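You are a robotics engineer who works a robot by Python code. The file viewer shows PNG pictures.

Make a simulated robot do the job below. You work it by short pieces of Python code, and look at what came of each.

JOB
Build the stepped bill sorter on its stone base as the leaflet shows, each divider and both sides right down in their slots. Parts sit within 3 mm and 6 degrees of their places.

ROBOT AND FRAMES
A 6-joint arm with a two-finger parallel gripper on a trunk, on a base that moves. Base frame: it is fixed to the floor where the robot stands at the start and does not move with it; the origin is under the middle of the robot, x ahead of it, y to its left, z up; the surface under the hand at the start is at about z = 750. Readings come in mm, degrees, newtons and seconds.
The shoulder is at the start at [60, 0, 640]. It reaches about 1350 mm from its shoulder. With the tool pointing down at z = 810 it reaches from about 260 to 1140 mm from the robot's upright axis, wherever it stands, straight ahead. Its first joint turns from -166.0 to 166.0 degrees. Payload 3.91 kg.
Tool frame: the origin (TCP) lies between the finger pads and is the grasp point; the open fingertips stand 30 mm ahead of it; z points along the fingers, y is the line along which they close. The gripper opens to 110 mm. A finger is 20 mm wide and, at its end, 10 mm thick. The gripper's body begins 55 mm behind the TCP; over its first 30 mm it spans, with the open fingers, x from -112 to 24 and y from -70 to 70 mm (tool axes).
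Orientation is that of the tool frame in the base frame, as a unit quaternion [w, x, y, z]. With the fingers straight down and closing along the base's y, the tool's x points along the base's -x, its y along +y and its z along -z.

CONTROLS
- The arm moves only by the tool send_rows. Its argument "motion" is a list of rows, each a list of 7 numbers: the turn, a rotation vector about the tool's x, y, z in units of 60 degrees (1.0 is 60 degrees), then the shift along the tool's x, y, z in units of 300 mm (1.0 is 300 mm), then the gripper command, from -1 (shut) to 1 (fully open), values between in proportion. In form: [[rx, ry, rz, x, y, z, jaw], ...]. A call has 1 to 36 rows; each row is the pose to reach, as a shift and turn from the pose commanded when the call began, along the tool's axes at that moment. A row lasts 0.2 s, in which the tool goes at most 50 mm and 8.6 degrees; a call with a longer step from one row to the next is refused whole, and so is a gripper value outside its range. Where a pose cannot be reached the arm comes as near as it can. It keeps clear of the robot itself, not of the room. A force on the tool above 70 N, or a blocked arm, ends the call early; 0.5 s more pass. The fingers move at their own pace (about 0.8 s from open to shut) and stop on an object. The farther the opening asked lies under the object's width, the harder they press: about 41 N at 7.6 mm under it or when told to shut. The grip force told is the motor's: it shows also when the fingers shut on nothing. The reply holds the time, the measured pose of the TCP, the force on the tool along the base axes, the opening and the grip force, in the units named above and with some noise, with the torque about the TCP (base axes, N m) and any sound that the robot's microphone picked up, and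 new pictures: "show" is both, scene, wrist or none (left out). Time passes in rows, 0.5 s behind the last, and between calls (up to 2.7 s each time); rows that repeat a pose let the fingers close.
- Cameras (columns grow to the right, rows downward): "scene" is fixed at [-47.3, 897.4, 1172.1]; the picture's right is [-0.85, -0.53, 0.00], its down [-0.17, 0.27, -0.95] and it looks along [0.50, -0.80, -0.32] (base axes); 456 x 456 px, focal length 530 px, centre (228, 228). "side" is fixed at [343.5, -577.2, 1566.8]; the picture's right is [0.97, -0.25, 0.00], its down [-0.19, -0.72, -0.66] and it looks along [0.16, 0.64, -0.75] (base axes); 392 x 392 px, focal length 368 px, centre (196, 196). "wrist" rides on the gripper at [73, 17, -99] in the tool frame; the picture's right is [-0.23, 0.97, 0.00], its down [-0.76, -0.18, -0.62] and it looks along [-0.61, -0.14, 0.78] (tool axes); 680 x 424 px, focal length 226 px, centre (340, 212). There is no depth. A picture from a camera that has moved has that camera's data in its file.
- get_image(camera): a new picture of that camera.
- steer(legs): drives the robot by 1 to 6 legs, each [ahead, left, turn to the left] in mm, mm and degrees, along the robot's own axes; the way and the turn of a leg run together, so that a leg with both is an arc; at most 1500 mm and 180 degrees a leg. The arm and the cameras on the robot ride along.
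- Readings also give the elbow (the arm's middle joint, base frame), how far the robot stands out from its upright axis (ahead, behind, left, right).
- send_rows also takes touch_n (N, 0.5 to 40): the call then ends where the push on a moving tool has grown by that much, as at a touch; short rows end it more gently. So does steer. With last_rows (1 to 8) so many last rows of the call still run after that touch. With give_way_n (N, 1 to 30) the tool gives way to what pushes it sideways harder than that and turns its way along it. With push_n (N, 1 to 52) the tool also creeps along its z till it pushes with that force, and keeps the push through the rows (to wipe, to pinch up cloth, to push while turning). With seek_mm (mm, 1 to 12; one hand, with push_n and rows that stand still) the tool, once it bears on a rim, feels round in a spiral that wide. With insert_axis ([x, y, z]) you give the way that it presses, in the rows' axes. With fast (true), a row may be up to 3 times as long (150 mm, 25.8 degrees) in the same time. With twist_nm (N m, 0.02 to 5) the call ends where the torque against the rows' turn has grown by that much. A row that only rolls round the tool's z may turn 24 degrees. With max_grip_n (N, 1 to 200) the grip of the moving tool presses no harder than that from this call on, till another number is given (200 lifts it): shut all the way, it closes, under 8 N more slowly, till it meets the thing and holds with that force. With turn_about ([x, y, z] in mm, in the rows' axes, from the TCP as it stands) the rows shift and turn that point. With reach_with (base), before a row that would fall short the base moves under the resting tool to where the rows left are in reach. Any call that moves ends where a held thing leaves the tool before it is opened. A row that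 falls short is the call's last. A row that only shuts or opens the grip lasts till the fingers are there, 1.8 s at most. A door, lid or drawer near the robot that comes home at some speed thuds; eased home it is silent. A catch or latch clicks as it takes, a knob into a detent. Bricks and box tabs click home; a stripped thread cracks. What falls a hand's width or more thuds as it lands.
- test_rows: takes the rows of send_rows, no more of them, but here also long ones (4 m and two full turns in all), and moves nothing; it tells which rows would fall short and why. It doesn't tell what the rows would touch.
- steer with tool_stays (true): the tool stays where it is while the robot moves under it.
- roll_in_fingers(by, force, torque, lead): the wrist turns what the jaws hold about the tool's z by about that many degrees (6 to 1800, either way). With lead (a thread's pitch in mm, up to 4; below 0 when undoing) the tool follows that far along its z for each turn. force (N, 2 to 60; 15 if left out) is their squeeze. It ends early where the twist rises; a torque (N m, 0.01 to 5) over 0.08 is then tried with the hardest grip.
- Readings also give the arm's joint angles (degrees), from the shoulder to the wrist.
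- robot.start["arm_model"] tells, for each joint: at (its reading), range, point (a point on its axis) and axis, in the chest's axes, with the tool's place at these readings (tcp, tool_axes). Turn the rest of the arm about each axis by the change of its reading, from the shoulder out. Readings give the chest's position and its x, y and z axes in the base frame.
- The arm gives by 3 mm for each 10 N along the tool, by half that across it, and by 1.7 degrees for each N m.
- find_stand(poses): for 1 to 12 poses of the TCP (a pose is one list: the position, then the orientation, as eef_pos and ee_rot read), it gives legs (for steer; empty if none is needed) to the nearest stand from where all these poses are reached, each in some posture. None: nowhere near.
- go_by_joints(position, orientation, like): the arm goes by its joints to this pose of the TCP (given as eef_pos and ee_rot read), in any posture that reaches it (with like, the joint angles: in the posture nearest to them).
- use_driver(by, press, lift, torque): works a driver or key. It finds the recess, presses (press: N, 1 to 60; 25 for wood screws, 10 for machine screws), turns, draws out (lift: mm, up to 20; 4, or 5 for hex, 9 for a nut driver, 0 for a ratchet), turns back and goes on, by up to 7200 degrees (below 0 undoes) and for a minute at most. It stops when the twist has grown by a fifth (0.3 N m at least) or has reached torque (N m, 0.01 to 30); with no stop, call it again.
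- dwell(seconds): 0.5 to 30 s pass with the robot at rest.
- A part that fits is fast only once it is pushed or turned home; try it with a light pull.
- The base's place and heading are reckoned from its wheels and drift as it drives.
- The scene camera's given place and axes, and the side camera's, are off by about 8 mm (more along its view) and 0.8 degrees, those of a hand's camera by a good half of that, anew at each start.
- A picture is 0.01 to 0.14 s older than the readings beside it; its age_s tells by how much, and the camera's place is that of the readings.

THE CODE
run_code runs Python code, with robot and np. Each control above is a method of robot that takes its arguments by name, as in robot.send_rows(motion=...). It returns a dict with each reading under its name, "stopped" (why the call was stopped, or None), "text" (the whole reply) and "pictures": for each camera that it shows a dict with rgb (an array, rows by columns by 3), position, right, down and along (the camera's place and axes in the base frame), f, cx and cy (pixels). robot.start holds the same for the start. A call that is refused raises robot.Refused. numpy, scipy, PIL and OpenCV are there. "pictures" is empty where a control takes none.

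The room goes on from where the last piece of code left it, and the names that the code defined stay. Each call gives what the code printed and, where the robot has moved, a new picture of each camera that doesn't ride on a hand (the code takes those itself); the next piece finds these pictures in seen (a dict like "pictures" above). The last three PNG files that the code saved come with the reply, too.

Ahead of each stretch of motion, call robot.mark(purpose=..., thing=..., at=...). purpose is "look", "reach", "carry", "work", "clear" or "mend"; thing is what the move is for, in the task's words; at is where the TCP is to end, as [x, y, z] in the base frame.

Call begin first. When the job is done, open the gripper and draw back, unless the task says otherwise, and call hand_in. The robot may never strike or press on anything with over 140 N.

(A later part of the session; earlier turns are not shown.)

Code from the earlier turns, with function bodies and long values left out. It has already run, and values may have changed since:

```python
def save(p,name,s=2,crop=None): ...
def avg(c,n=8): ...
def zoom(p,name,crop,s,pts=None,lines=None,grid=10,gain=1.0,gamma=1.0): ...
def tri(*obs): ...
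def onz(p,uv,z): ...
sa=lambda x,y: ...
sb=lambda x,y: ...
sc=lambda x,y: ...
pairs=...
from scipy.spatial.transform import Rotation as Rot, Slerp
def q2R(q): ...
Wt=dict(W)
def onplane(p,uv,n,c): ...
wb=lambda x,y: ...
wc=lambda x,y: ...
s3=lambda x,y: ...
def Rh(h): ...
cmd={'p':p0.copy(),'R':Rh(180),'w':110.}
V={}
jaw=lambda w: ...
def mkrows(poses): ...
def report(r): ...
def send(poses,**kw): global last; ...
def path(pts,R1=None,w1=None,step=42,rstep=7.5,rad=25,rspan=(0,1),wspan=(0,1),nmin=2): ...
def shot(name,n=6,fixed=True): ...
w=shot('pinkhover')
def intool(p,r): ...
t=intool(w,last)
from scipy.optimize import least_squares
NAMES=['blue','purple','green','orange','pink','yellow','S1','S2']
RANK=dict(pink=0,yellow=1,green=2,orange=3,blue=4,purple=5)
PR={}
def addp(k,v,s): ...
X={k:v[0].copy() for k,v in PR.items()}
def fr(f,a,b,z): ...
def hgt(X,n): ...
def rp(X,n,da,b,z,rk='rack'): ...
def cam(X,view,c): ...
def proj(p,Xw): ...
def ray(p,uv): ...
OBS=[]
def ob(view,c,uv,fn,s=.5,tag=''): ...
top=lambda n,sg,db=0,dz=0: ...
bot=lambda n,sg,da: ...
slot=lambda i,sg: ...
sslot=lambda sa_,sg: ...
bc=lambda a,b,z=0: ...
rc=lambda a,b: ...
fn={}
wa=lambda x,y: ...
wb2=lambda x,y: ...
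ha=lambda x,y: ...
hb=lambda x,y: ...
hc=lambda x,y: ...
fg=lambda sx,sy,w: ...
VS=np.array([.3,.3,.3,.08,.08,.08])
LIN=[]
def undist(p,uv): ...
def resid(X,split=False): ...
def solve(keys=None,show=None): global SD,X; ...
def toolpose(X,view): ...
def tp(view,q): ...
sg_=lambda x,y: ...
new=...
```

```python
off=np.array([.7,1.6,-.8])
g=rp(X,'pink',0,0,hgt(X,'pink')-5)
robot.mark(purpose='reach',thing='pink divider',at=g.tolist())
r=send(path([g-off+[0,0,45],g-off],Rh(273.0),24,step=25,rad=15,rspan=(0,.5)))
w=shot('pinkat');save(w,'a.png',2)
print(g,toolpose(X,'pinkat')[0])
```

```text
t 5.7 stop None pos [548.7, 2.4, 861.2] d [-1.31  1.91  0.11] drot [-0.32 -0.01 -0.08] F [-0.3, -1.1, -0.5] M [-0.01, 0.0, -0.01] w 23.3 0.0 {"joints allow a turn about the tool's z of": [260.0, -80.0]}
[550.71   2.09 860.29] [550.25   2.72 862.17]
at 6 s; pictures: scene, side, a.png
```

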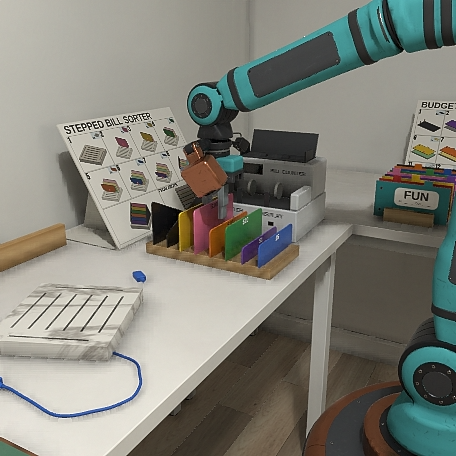

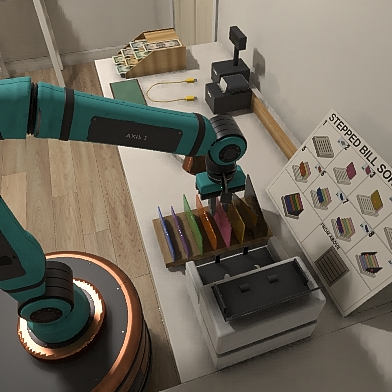

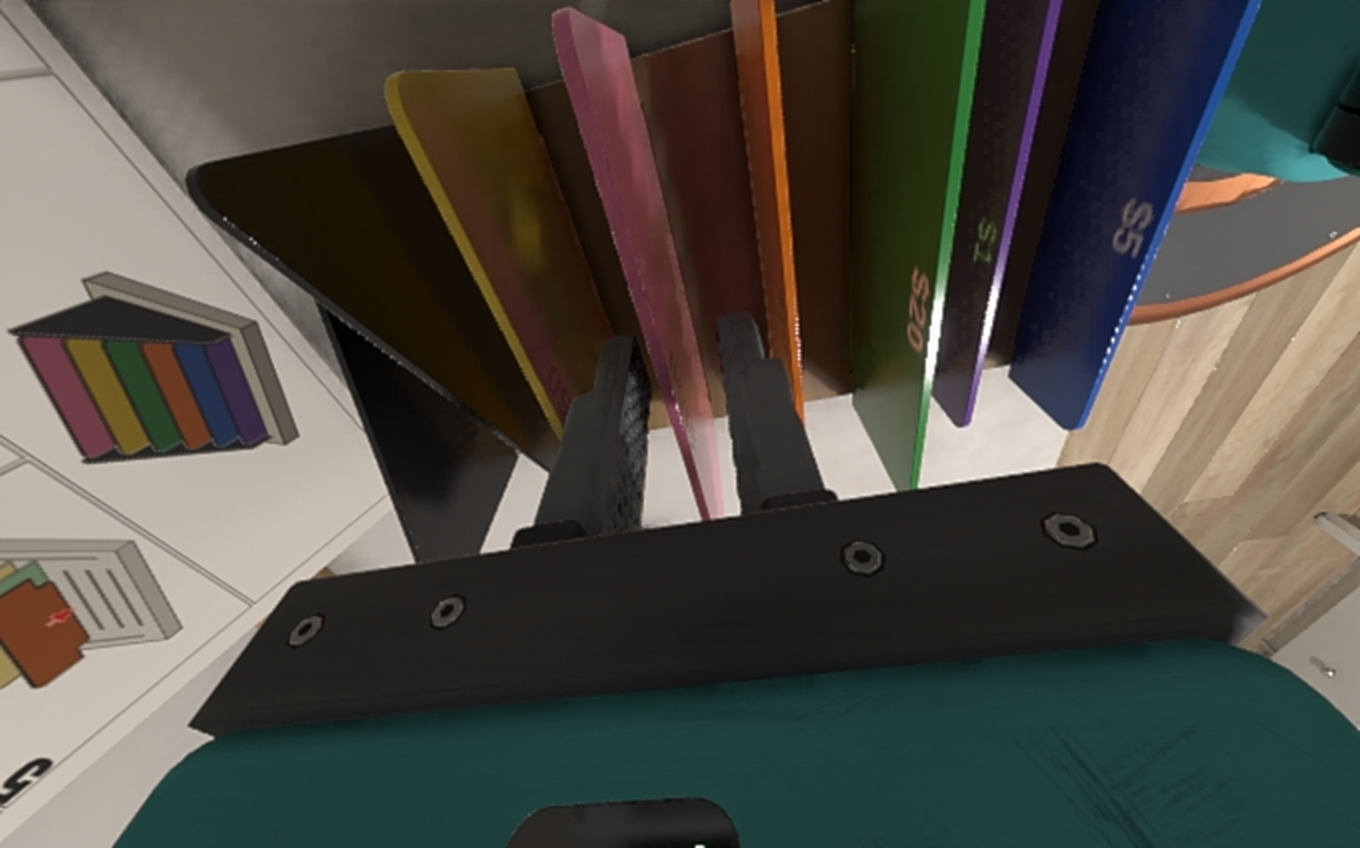

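```python
from scipy.ndimage import map_coordinates,gaussian_filter1d
for v in ['start','pinkhover','pinkat']:
    p,R=toolpose(X,v);c=V[v]['cmd'];t=intool(V[v]['wrist'],V[v]['r'])
    print(v,p-c['p'],Rot.from_matrix(R@c['R'].T).as_rotvec(degrees=True),t['position'],np.round(t['along']*1000,1),np.round(t['right']*1000,1))
def outline(X,n,da):
    if n in RANK:
        hw,h=X['hw'][0],hgt(X,n);q=[(-hw,0),(-hw,h),(hw,h),(hw,0),(-hw,0)]
    else:
        s=X['shw'][0]*(1 if n=='S2' else -1);q=[(-s,0),(-s,X['sh'][1]),(s,X['sh'][0]),(s,0),(-s,0)]
    return [rp(X,n,da,b,z) for b,z in q]
def dens(L,n=8): return np.concatenate([np.linspace(a,b,n) for a,b in zip(L[:-1],L[1:])])
c=cam(X,'pinkat','wrist')
zoom(c,'a.png',(80,0,420,280),4.5,gamma=.6,lines=[proj(c,dens(outline(X,n,da))) for n in NAMES for da in(-1.5,1.5)])
zoom(c,'b.png',(350,0,660,280),4.5,gamma=.6,lines=[proj(c,dens(outline(X,n,da))) for n in NAMES for da in(-1.5,1.5)])
```

```text
start [ 0.15  0.06 -0.06] [ 0.03 -0.01 -0.02] [ 72.6   18.7  -98.36] [-608.3 -141.5  781.1] [-227.4  973.9   -0.7]
pinkhover [ 0.62  1.6  -0.83] [ 0.2   0.19 -0.13] [ 72.12  18.77 -98.56] [-606.  -141.1  782.8] [-227.1  973.8   -0.2]
pinkat [0.25 2.22 1.08] [-0.27  0.15  0.01] [ 72.3   16.79 -99.39] [-608.1 -138.5  781.7] [-225.8  974.3   -3.1]
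at 6 s; pictures: a.png, b.png
```

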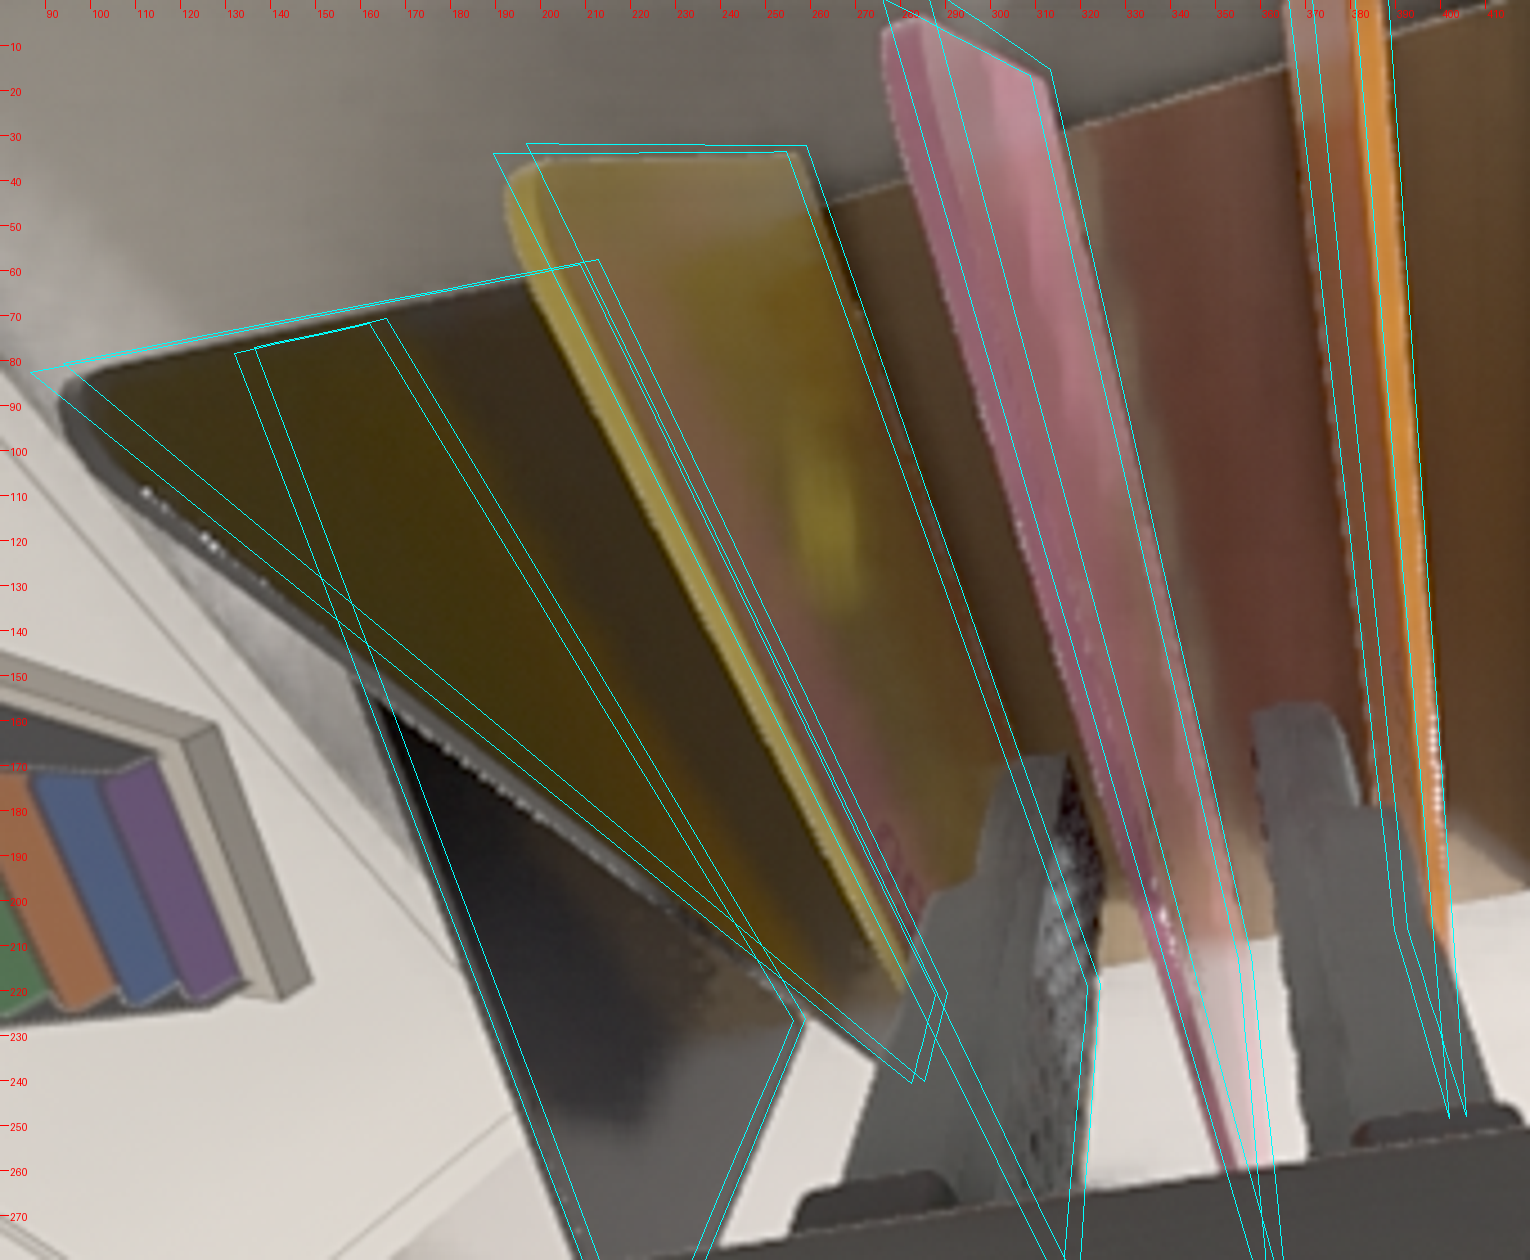

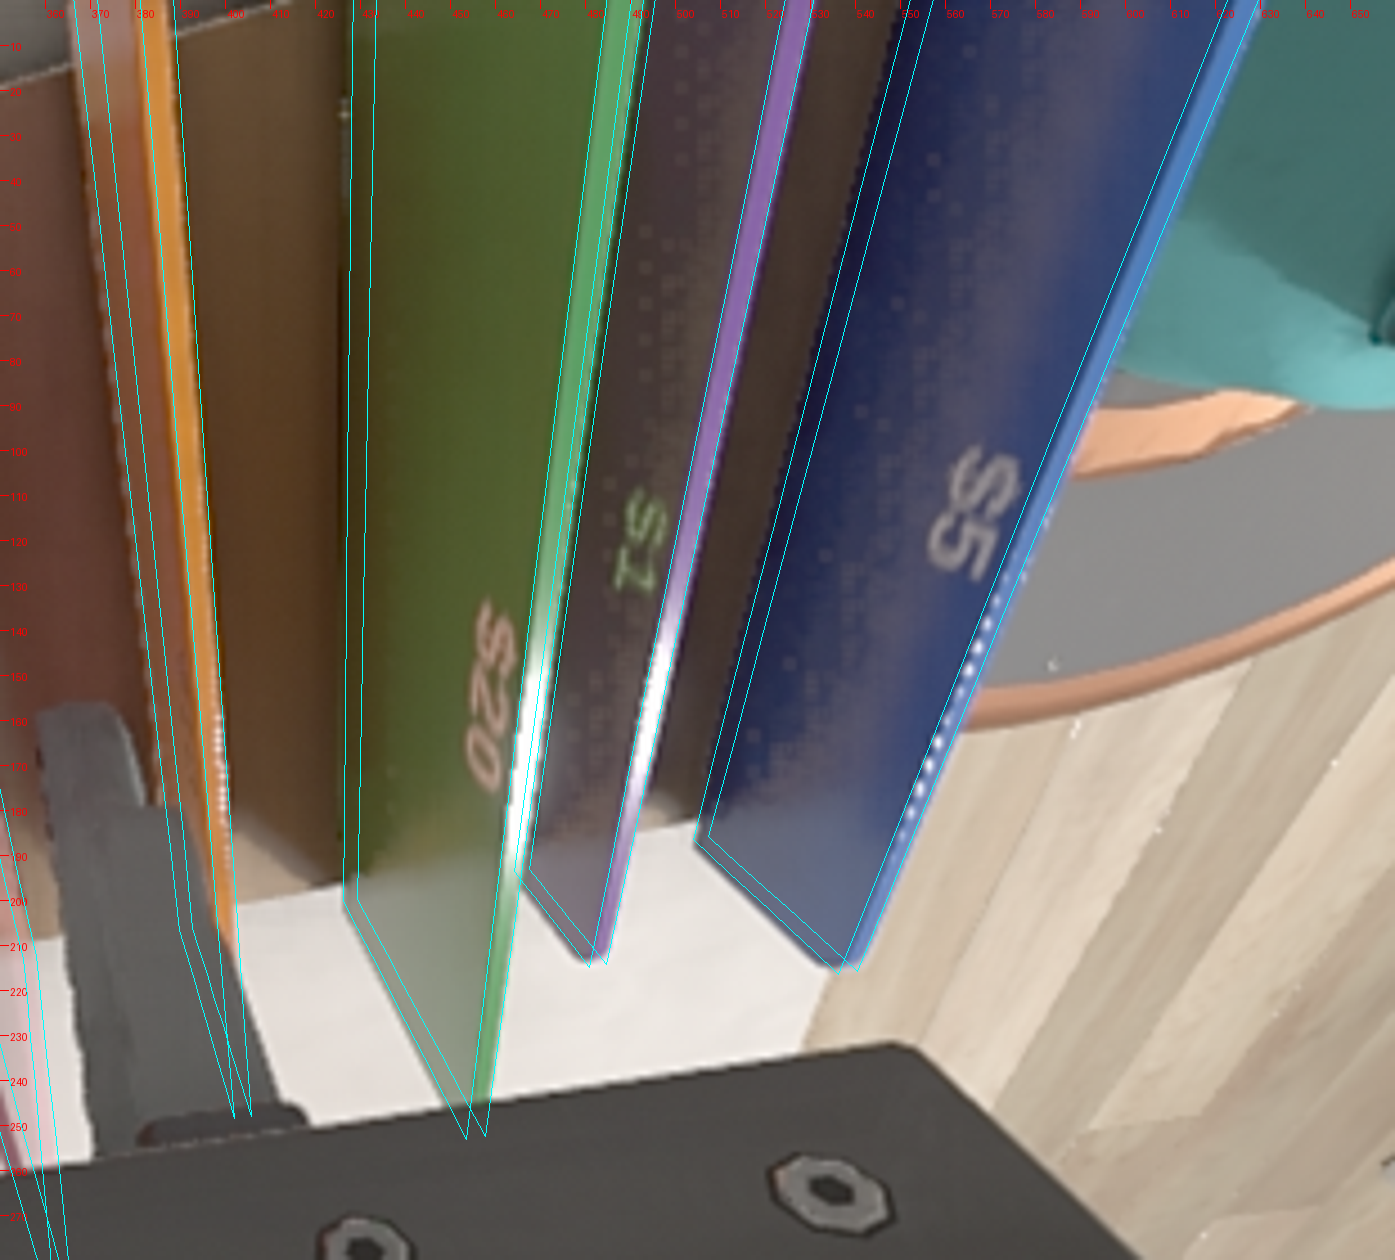

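```python
V['tool']['wrist'].update(position=np.array([72.6,17.3,-98.8]))
addp('v_tool',np.zeros(6),np.array([.25,.25,.25,.06,.06,.06]));addp('v_pinkat',np.zeros(6),VS);addp('th',1.5,.2)
for k in PR:X.setdefault(k,PR[k][0].copy())
def track(c,A,B,rng=3,n=12,mode='edge',half=2.0,minc=4,pol=0):
    P=proj(c,np.linspace(A,B,n));P2=proj(c,np.linspace(A,B,n)+(B-A)*1e-3);out=[];H,Wd=c['rgb'].shape[:2]
    for p,p2 in zip(P,P2):
        if not(3<p[0]<Wd-3 and 3<p[1]<H-3):continue
        t=(p2-p)/np.linalg.norm(p2-p);nn=np.array([-t[1],t[0]]);s=np.arange(-rng-5,rng+5.01,.1)
        Q=p+s[:,None,None]*nn+np.linspace(-half,half,9)[None,:,None]*t
        pr=np.stack([map_coordinates(c['rgb'][...,k],[Q[...,1]-.5,Q[...,0]-.5],order=1,mode='nearest').mean(1) for k in range(3)],1)
        if mode=='edge':
            G=gaussian_filter1d(pr,6,axis=0,order=1)*10;g=np.linalg.norm(G,axis=1)
            if pol:g=g*(np.sign(G.sum(1))==pol)
        else:g=gaussian_filter1d(pr.mean(1),mode*10,order=2)*100*mode**2
        m=np.abs(s)<=rng;i=np.argmax(np.where(m,g,-1))
        if g[i]>minc and abs(s[i])<rng-.15:out.append(p+s[i]*nn)
    out=np.array(out).reshape(-1,2)
    if len(out)>=5:   # keep the points that lie on one line
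        best=None
        for i in range(len(out)):
            for j in range(i+2,len(out)):
                t=out[j]-out[i];t/=np.linalg.norm(t);d=np.abs((out-out[i])@[-t[1],t[0]]);sc_=np.minimum(d,.5).sum()
                if best is None or sc_<best[0]:best=(sc_,d<.5)
        out=out[best[1]]
    return out
def addline(view,cn,f,tag,span=(.08,.92),s=.5,**kw):
    global LIN
    A,B=f(X);pts=track(cam(X,view,cn),A+(B-A)*span[0],A+(B-A)*span[1],**kw)
    LIN=[l for l in LIN if not(l[0]==view and l[1]==cn and l[5]==tag)]
    if len(pts)>=3:LIN.append((view,cn,pts,f,s,tag))
    return pts
def tope(n,sd):
    def f(X):
        o=outline(X,n,sd*X['th'][0]);return (o[1],o[2]) if n!='S1' else (o[2],o[1])
    return f
def ende(n,sb_,sd):
    def f(X):
        o=outline(X,n,sd*X['th'][0]);k=(sb_>0)!=(n=='S1');return (o[3],o[2]) if k else (o[0],o[1])
    return f
def showl(view,cn,name,crop,s,gamma=.6):
    c=cam(X,view,cn);L=[l for l in LIN if l[0]==view and l[1]==cn]
    zoom(c,name,crop,s,gamma=gamma,pts=np.concatenate([l[2] for l in L]+[o[2][None] for o in OBS if o[0]==view and o[1]==cn]),lines=[proj(c,np.linspace(*l[3](X),8)) for l in L])
za=lambda x,y:(80+x/4.5,y/4.5);zb=lambda x,y:(350+x/4.5,y/4.5)
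for uv,f in [(za(1045,78),bot('pink',-1,-1.5)),(za(799,150),bot('yellow',-1,-1.5)),(zb(342,910),bot('green',1,1.5)),(zb(692,846),bot('blue',1,1.5))]:ob('pinkat','wrist',uv,f,.6,'b')
LIN=[('pinkat','wrist',np.array([za(900,150),za(1222,1168)]),tope('pink',1),.5,'tpink1'),('pinkat','wrist',np.array([za(530,285),za(900,990)]),tope('yellow',1),.5,'tyellow1'),('pinkat','wrist',np.array([za(130,510),za(860,1055)]),tope('S1',1),.5,'tS11')]
solve(show=[])
for it in range(2):
  for v,lst in {'pinkat':[('pink',1,.04,.6),('yellow',1,.04,.5),('yellow',-1,.04,.45),('orange',-1,.05,.6),('orange',1,.05,.5),('green',-1,.15,.8),('green',1,.15,.4),('purple',-1,.15,.93),('purple',1,.15,.5),('blue',-1,.25,.93),('blue',1,.25,.6),('S1',1,.06,.9),('S2',1,.3,.68)],
              'pinkhover':[('pink',1,.04,.95),('yellow',1,.04,.6),('orange',-1,.05,.8),('green',-1,.05,.95),('green',1,.05,.5),('purple',-1,.1,.93),('purple',1,.1,.6),('blue',-1,.15,.93),('S1',1,.1,.9),('S2',1,.1,.92)],
              'start':[('pink',1,.05,.95),('yellow',1,.05,.95),('S2',1,.2,.92),('S1',1,.6,.92)]}.items():
    for n,sd,a,b in lst:addline(v,'wrist',tope(n,sd),'t%s%d'%(n,sd),(a,b),rng=1.8,n=8)
  for v,lst in {'pinkat':[('pink',-1,-1),('yellow',-1,-1),('S1',-1,-1),('S2',1,-1),('green',1,1),('purple',1,1),('blue',1,1)],'pinkhover':[('yellow',-1,-1),('S2',1,-1),('green',1,1),('purple',1,1),('blue',1,1)]}.items():
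    for n,sb_,sd in lst:addline(v,'wrist',ende(n,sb_,sd),'e%s%d'%(n,sb_),(.1,.7 if sb_>0 else .9),rng=2.5,n=5,half=1)
  solve(show=[] if it==0 else None)
showl('pinkat','wrist','a.png',(80,0,660,290),2.6)
for v in ['start','pinkhover','pinkat']:
    p,R=toolpose(X,v);c=V[v]['cmd'];print(v,p,p-c['p'],Rot.from_matrix(R@c['R'].T).as_rotvec(degrees=True))
print([R.T@(q-p) for q in outline(X,'pink',0)])
```

```text
rms 0.7267515801640301
rms 0.5996489811557504
rms 0.6018238144696855
scene_t [-1.316  4.493 -0.133] [4.044 2.989 6.263]
scene_r [ 0.199 -0.333 -0.146] [0.144 0.205 0.116]
scene_f [0.003] [0.006]
scene_k [-0.008] [0.017]
side_t [-3.338 -6.249  2.553] [2.765 2.349 5.988]
side_r [0.254 0.008 0.344] [0.14  0.169 0.196]
side_f [0.002] [0.006]
side_k [0.003] [0.029]
wrist_t [-1.33  -0.268  7.111] [0.397 0.491 0.778]
wrist_r [-0.121  0.149 -0.215] [0.094 0.138 0.135]
wrist_f [-0.002] [0.002]
wrist_k [0.001] [0.002]
rack [532.114   1.612 773.064   3.076] [0.407 0.51  1.13  0.173]
rpitch [35.869] [0.142]
hw [79.249] [0.286]
h0 [93.15] [0.56]
dh [12.018] [0.11]
rdim [146.43   73.115] [0.63  0.462]
shw [74.285] [0.383]
sh [95.76  29.117] [0.701 0.61 ]
base [567.158 391.729 774.594  26.052] [1.346 1.794 1.262 0.218]
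pitch [27.114] [0.172]
sl [60.723] [0.419]
ssl [60.137] [0.45]
sy [83.415] [0.57]
bdim [91.74  96.405 25.813] [0.532 0.64  0.998]
o_blue [ 0.027 -0.035  0.095] [0.179 0.268 0.334]
o_purple [-0.037  0.054 -0.158] [0.169 0.285 0.384]
o_green [ 0.027 -0.113 -0.014] [0.158 0.242 0.18 ]
o_orange [ 0.053 -0.128 -0.132] [0.177 0.236 0.227]
o_pink [-0.05   0.05   0.135] [0.162 0.202 0.146]
o_yellow [ 0.026 -0.115  0.169] [0.173 0.193 0.179]
o_S1 [0.019 0.157 0.638] [0.188 0.318 0.318]
o_S2 [ 0.    -0.036  0.181] [0.187 0.348 0.279]
fing [ 9.584  0.721 29.906] [0.165 0.22  0.46 ]
v_start [-0.061  0.034 -0.053  0.026  0.02  -0.012] [0.282 0.285 0.288 0.069 0.068 0.067]
v_pinkhover [0.251 0.238 0.179 0.024 0.001 0.043] [0.233 0.243 0.236 0.064 0.061 0.056]
v_tool [-0.092  0.008  0.021 -0.003 -0.013 -0.001] [0.233 0.227 0.249 0.057 0.059 0.059]
v_pinkat [-0.188 -0.289 -0.125 -0.021 -0.034 -0.026] [0.235 0.239 0.26  0.064 0.062 0.056]
th [1.446] [0.027]
start [ 583.54 -106.25 1098.98] [-0.06  1.45 -0.42] [ 0.03  0.06 -0.02]
pinkhover [549.1   -6.64 933.98] [-0.4   2.06 -1.02] [ 0.25  0.18 -0.12]
pinkat [548.73   2.4  861.68] [-1.27  1.9   0.6 ] [-0.3   0.11 -0.02]
[array([78.63, -1.57, 89.03]), array([79.11, -1.59, -4.12]), array([-79.38,  -1.32,  -4.95]), array([-79.87,  -1.31,  88.2 ]), array([78.63, -1.57, 89.03])]
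at 6 s; pictures: a.png
```

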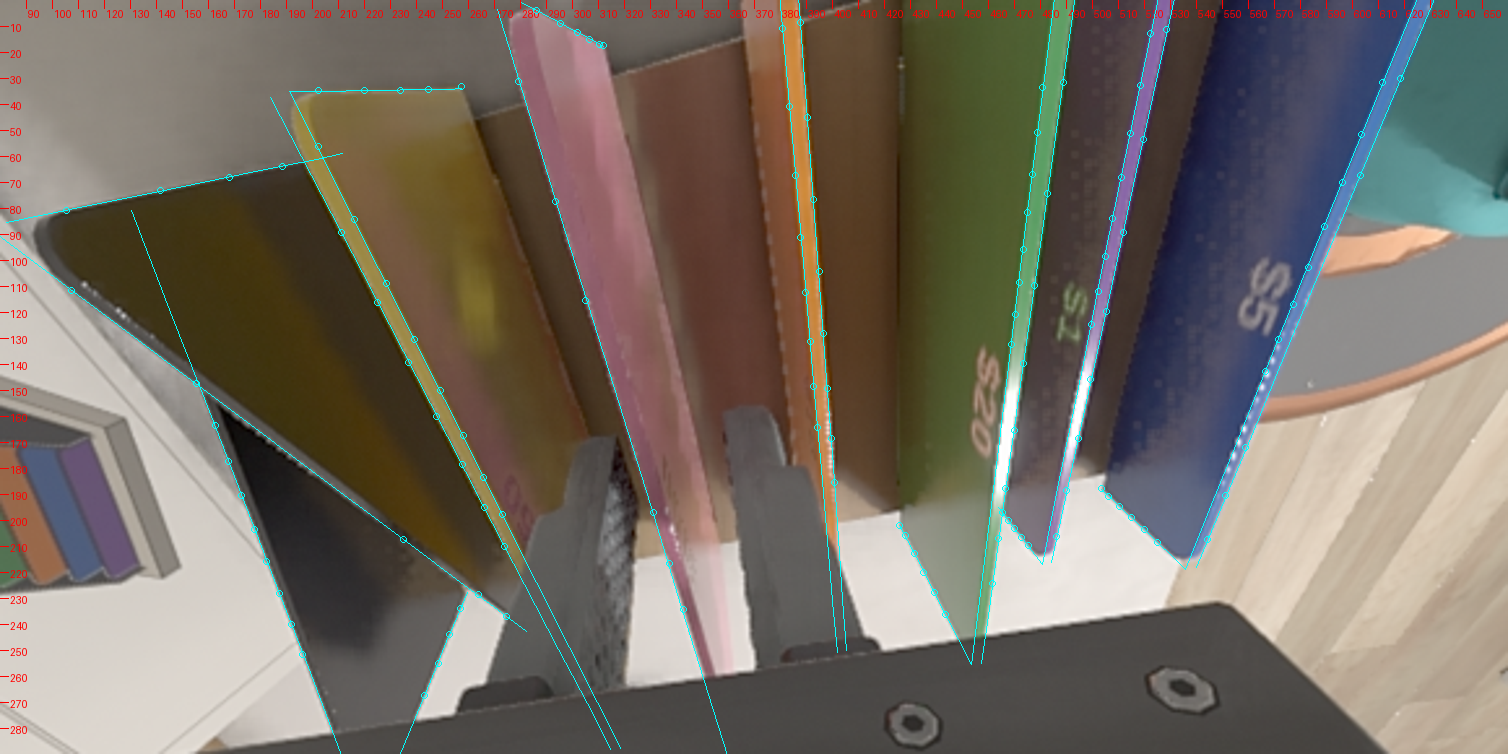

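```python
p1=cmd['p']+[1.5,0,0]
r=send([(p1,cmd['R'],16),(p1,cmd['R'],0)])
w=shot('pinkgrip');save(w,'a.png',2)
p,R=toolpose(X,'pinkgrip');print(p,Rot.from_matrix(R@cmd['R'].T).as_rotvec(degrees=True))
```

```text
t 6.3 stop None pos [550.3, 2.9, 862.2] d [-1.21  2.41  1.11] drot [-0.33  0.15 -0.08] F [1.3, 0.0, -0.6] M [-0.01, 0.01, 0.04] w 2.1 41.5 {"joints allow a turn about the tool's z of": [260.0, -80.0]}
[551.17   2.33 861.71] [-0.23  0.1   0.04]
at 6 s; pictures: scene, side, a.png
```

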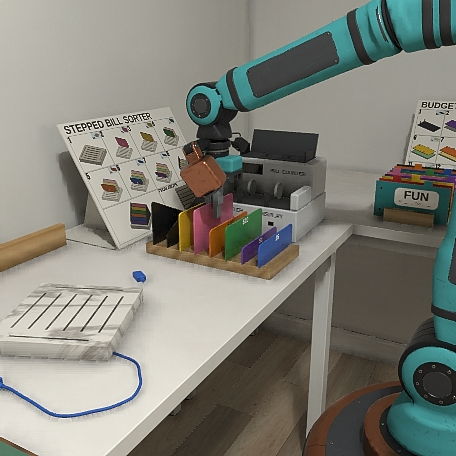

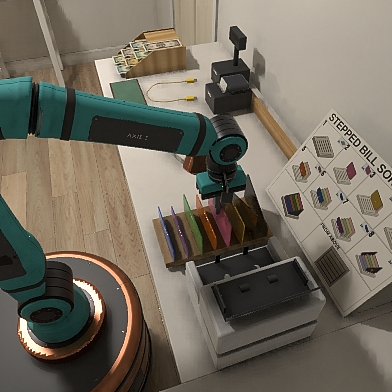

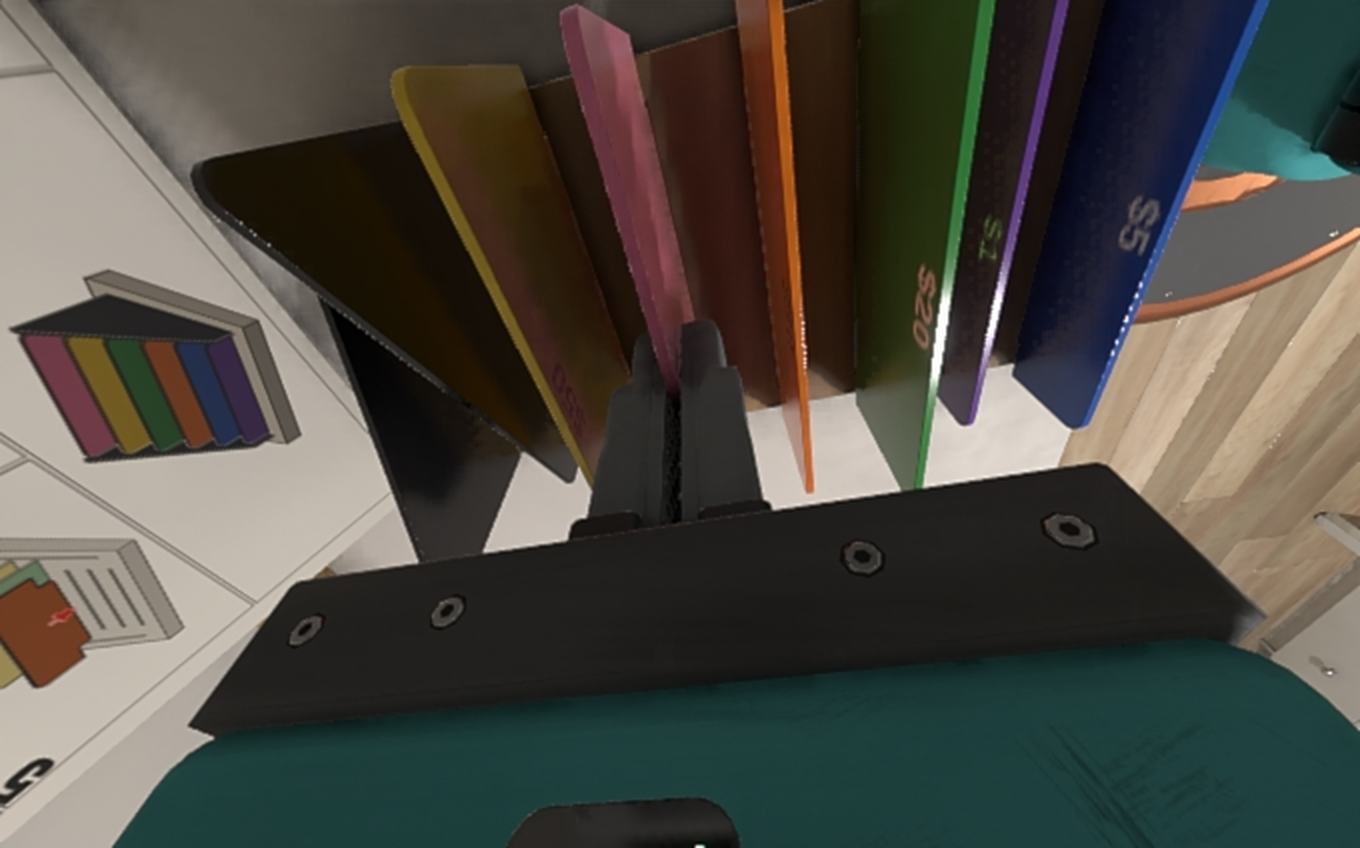

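```python
cd=cam(X,'pinkgrip','side');cs=cam(X,'pinkgrip','scene')
zoom(cd,'a.png',(130,20,290,180),7,gamma=.6)
for uv in [(216,121.5),(208.5,114),(206,105),(228,117),(247,113)]:print(uv,onz(cd,uv,749))
for i in range(6):print(i,fr(X['base'],(2.5-i)*X['pitch'][0],0,0))
```

```text
(216, 121.5) [687.24 477.21 749.  ]
(208.5, 114) [673.4  528.43 749.  ]
(206, 105) [680.03 586.65 749.  ]
(228, 117) [737.95 491.94 749.  ]
(247, 113) [814.27 497.32 749.  ]
0 [628.06 421.5  774.59]
1 [603.7  409.59 774.59]
2 [579.34 397.68 774.59]
3 [554.98 385.78 774.59]
4 [530.62 373.87 774.59]
5 [506.26 361.96 774.59]
at 6 s; pictures: a.png
```

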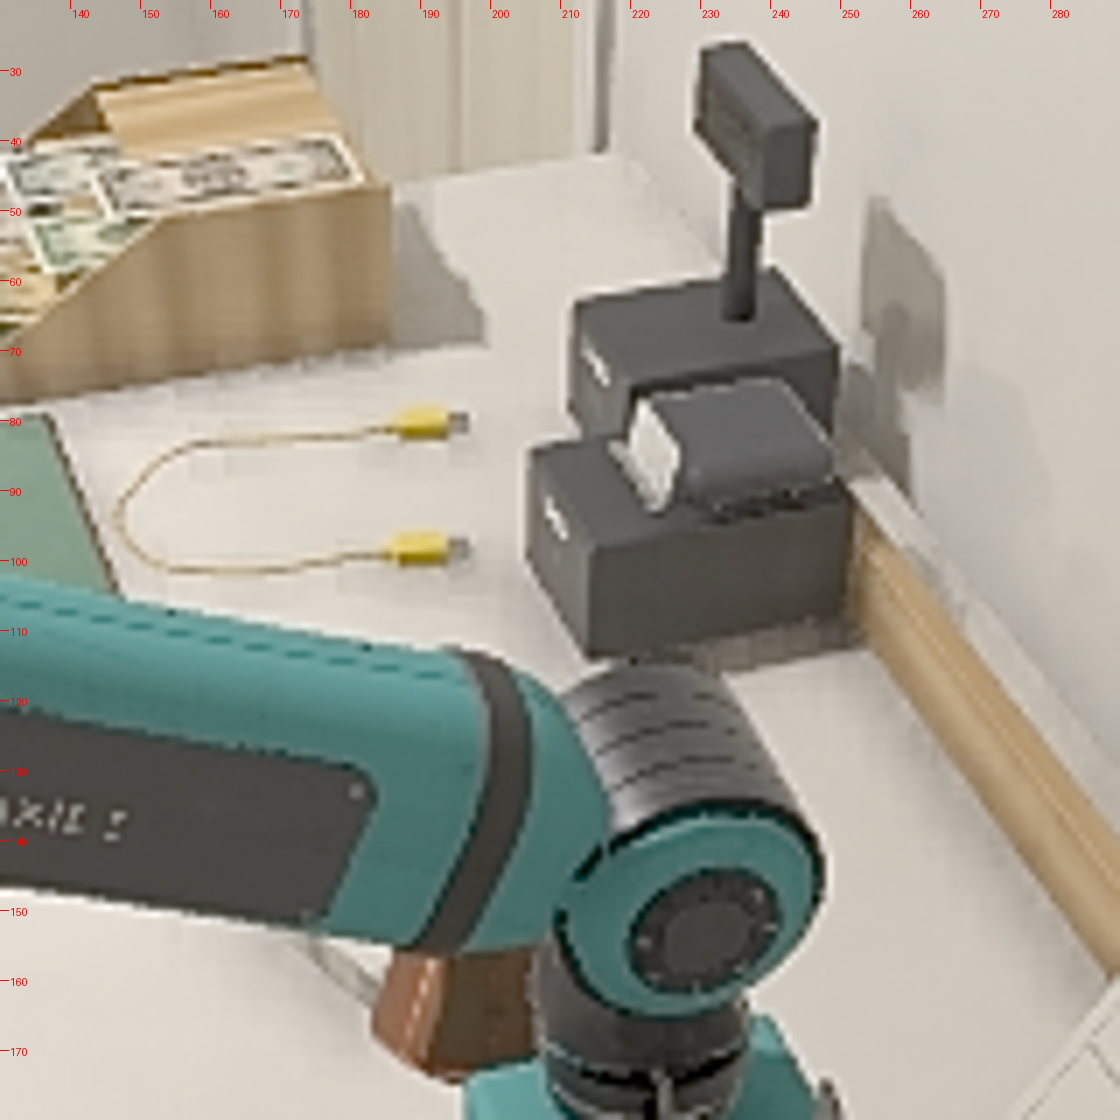

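```python
off=np.array([-.9,2.0,.3])
s0=fr(X['base'],2.5*X['pitch'][0],0,88.6)
robot.mark(purpose='carry',thing='pink divider',at=s0.tolist())
def carry(hover,R1,zc,lead=3):
    p=cmd['p'].copy();R=cmd['R'];pre=[(p+[0,0,dz],R,0) for dz in (4,13,28)]
    cmd['p']=p+[0,0,28]
    ps=path([[p[0],p[1],zc],[hover[0],hover[1],zc],hover],R1,0,rad=[45,30],rspan=(.3,.85))
    cmd['p']=p
    return pre+ps
ps=carry(s0-off+[0,0,55],Rh(270+X['base'][3]),1000)
print(len(ps),np.array([q[0] for q in ps]))
r=send(ps)
w=shot('pinkover');save(w,'a.png',2);zoom(V['pinkover']['scene'],'b.png',(0,170,160,375),6)
```

```text
19 [[ 551.51    0.49  865.09]
 [ 551.51    0.49  874.09]
 [ 551.51    0.49  889.09]
 [ 551.51    0.49  905.35]
 [ 551.51    0.49  937.88]
 [ 552.57    6.22  977.49]
 [ 558.76   39.7   997.53]
 [ 566.12   79.52 1000.  ]
 [ 573.51  119.5  1000.  ]
 [ 580.9   159.48 1000.  ]
 [ 588.29  199.46 1000.  ]
 [ 595.67  239.44 1000.  ]
 [ 603.06  279.42 1000.  ]
 [ 610.45  319.4  1000.  ]
 [ 617.84  359.38 1000.  ]
 [ 625.21  399.24  998.73]
 [ 628.9   419.17  966.67]
 [ 628.96  419.5   934.16]
 [ 628.96  419.5   917.89]]
t 11.4 stop None pos [629.8, 420.9, 917.6] d [ 0.84  1.4  -0.29] drot [-0.06 -0.1  -0.06] F [0.4, -0.5, 0.7] M [0.04, -0.03, 0.02] w 2.1 40.9 {"joints allow a turn about the tool's z of": [250.0, -90.0]}
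at 11 s; pictures: scene, side, a.png, b.png
```

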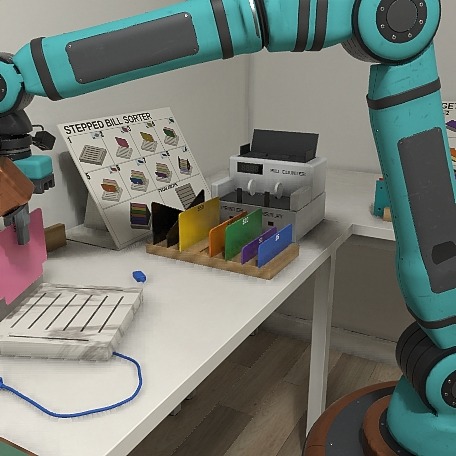

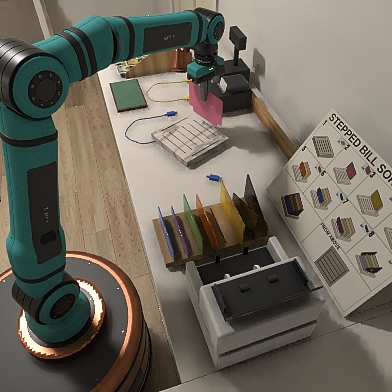

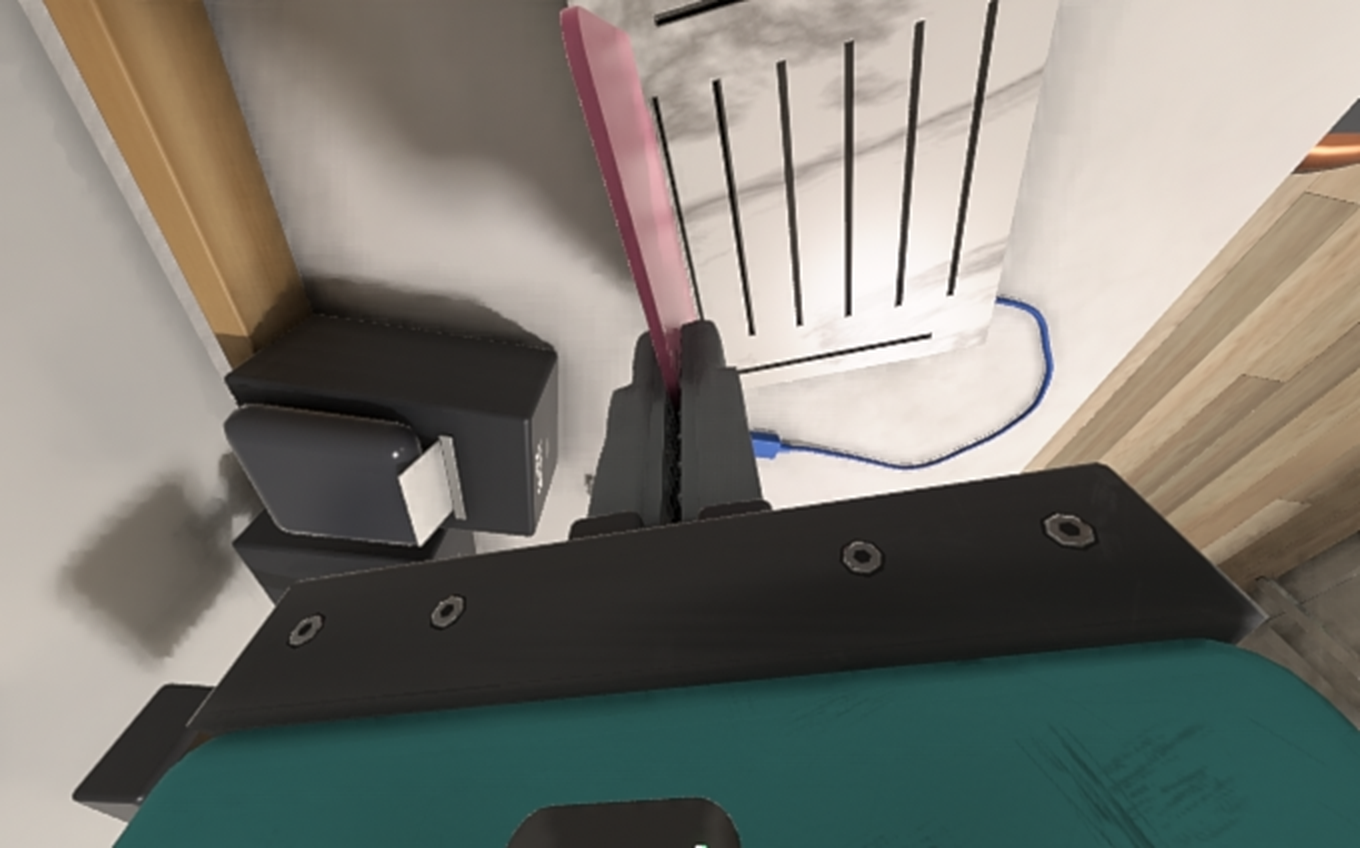

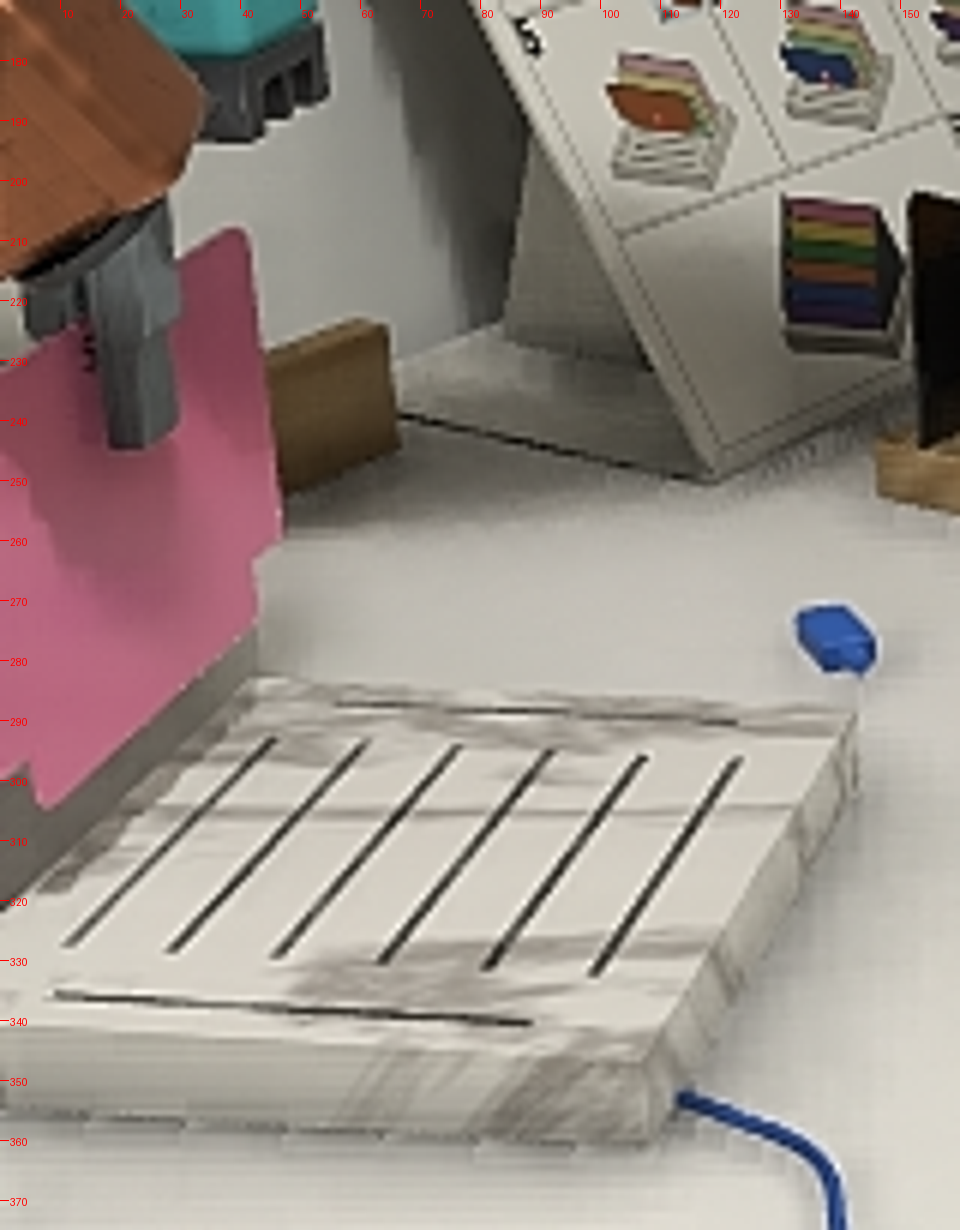

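```python
def slotlines(X):
    return [(slot(i,-1)(X),slot(i,1)(X)) for i in range(6)]+[(sslot(-1,s)(X),sslot(1,s)(X)) for s in(-1,1)]
c=cam(X,'pinkover','wrist')
zoom(c,'a.png',(270,0,400,180),8,gamma=.9)
zoom(c,'b.png',(300,0,540,210),6,lines=[proj(c,np.array(l)) for l in slotlines(X)])
zoom(V['pinkover']['side'],'c.png',(170,55,250,145),12,gamma=.8)
```

```text
at 11 s; pictures: a.png, b.png, c.png
```

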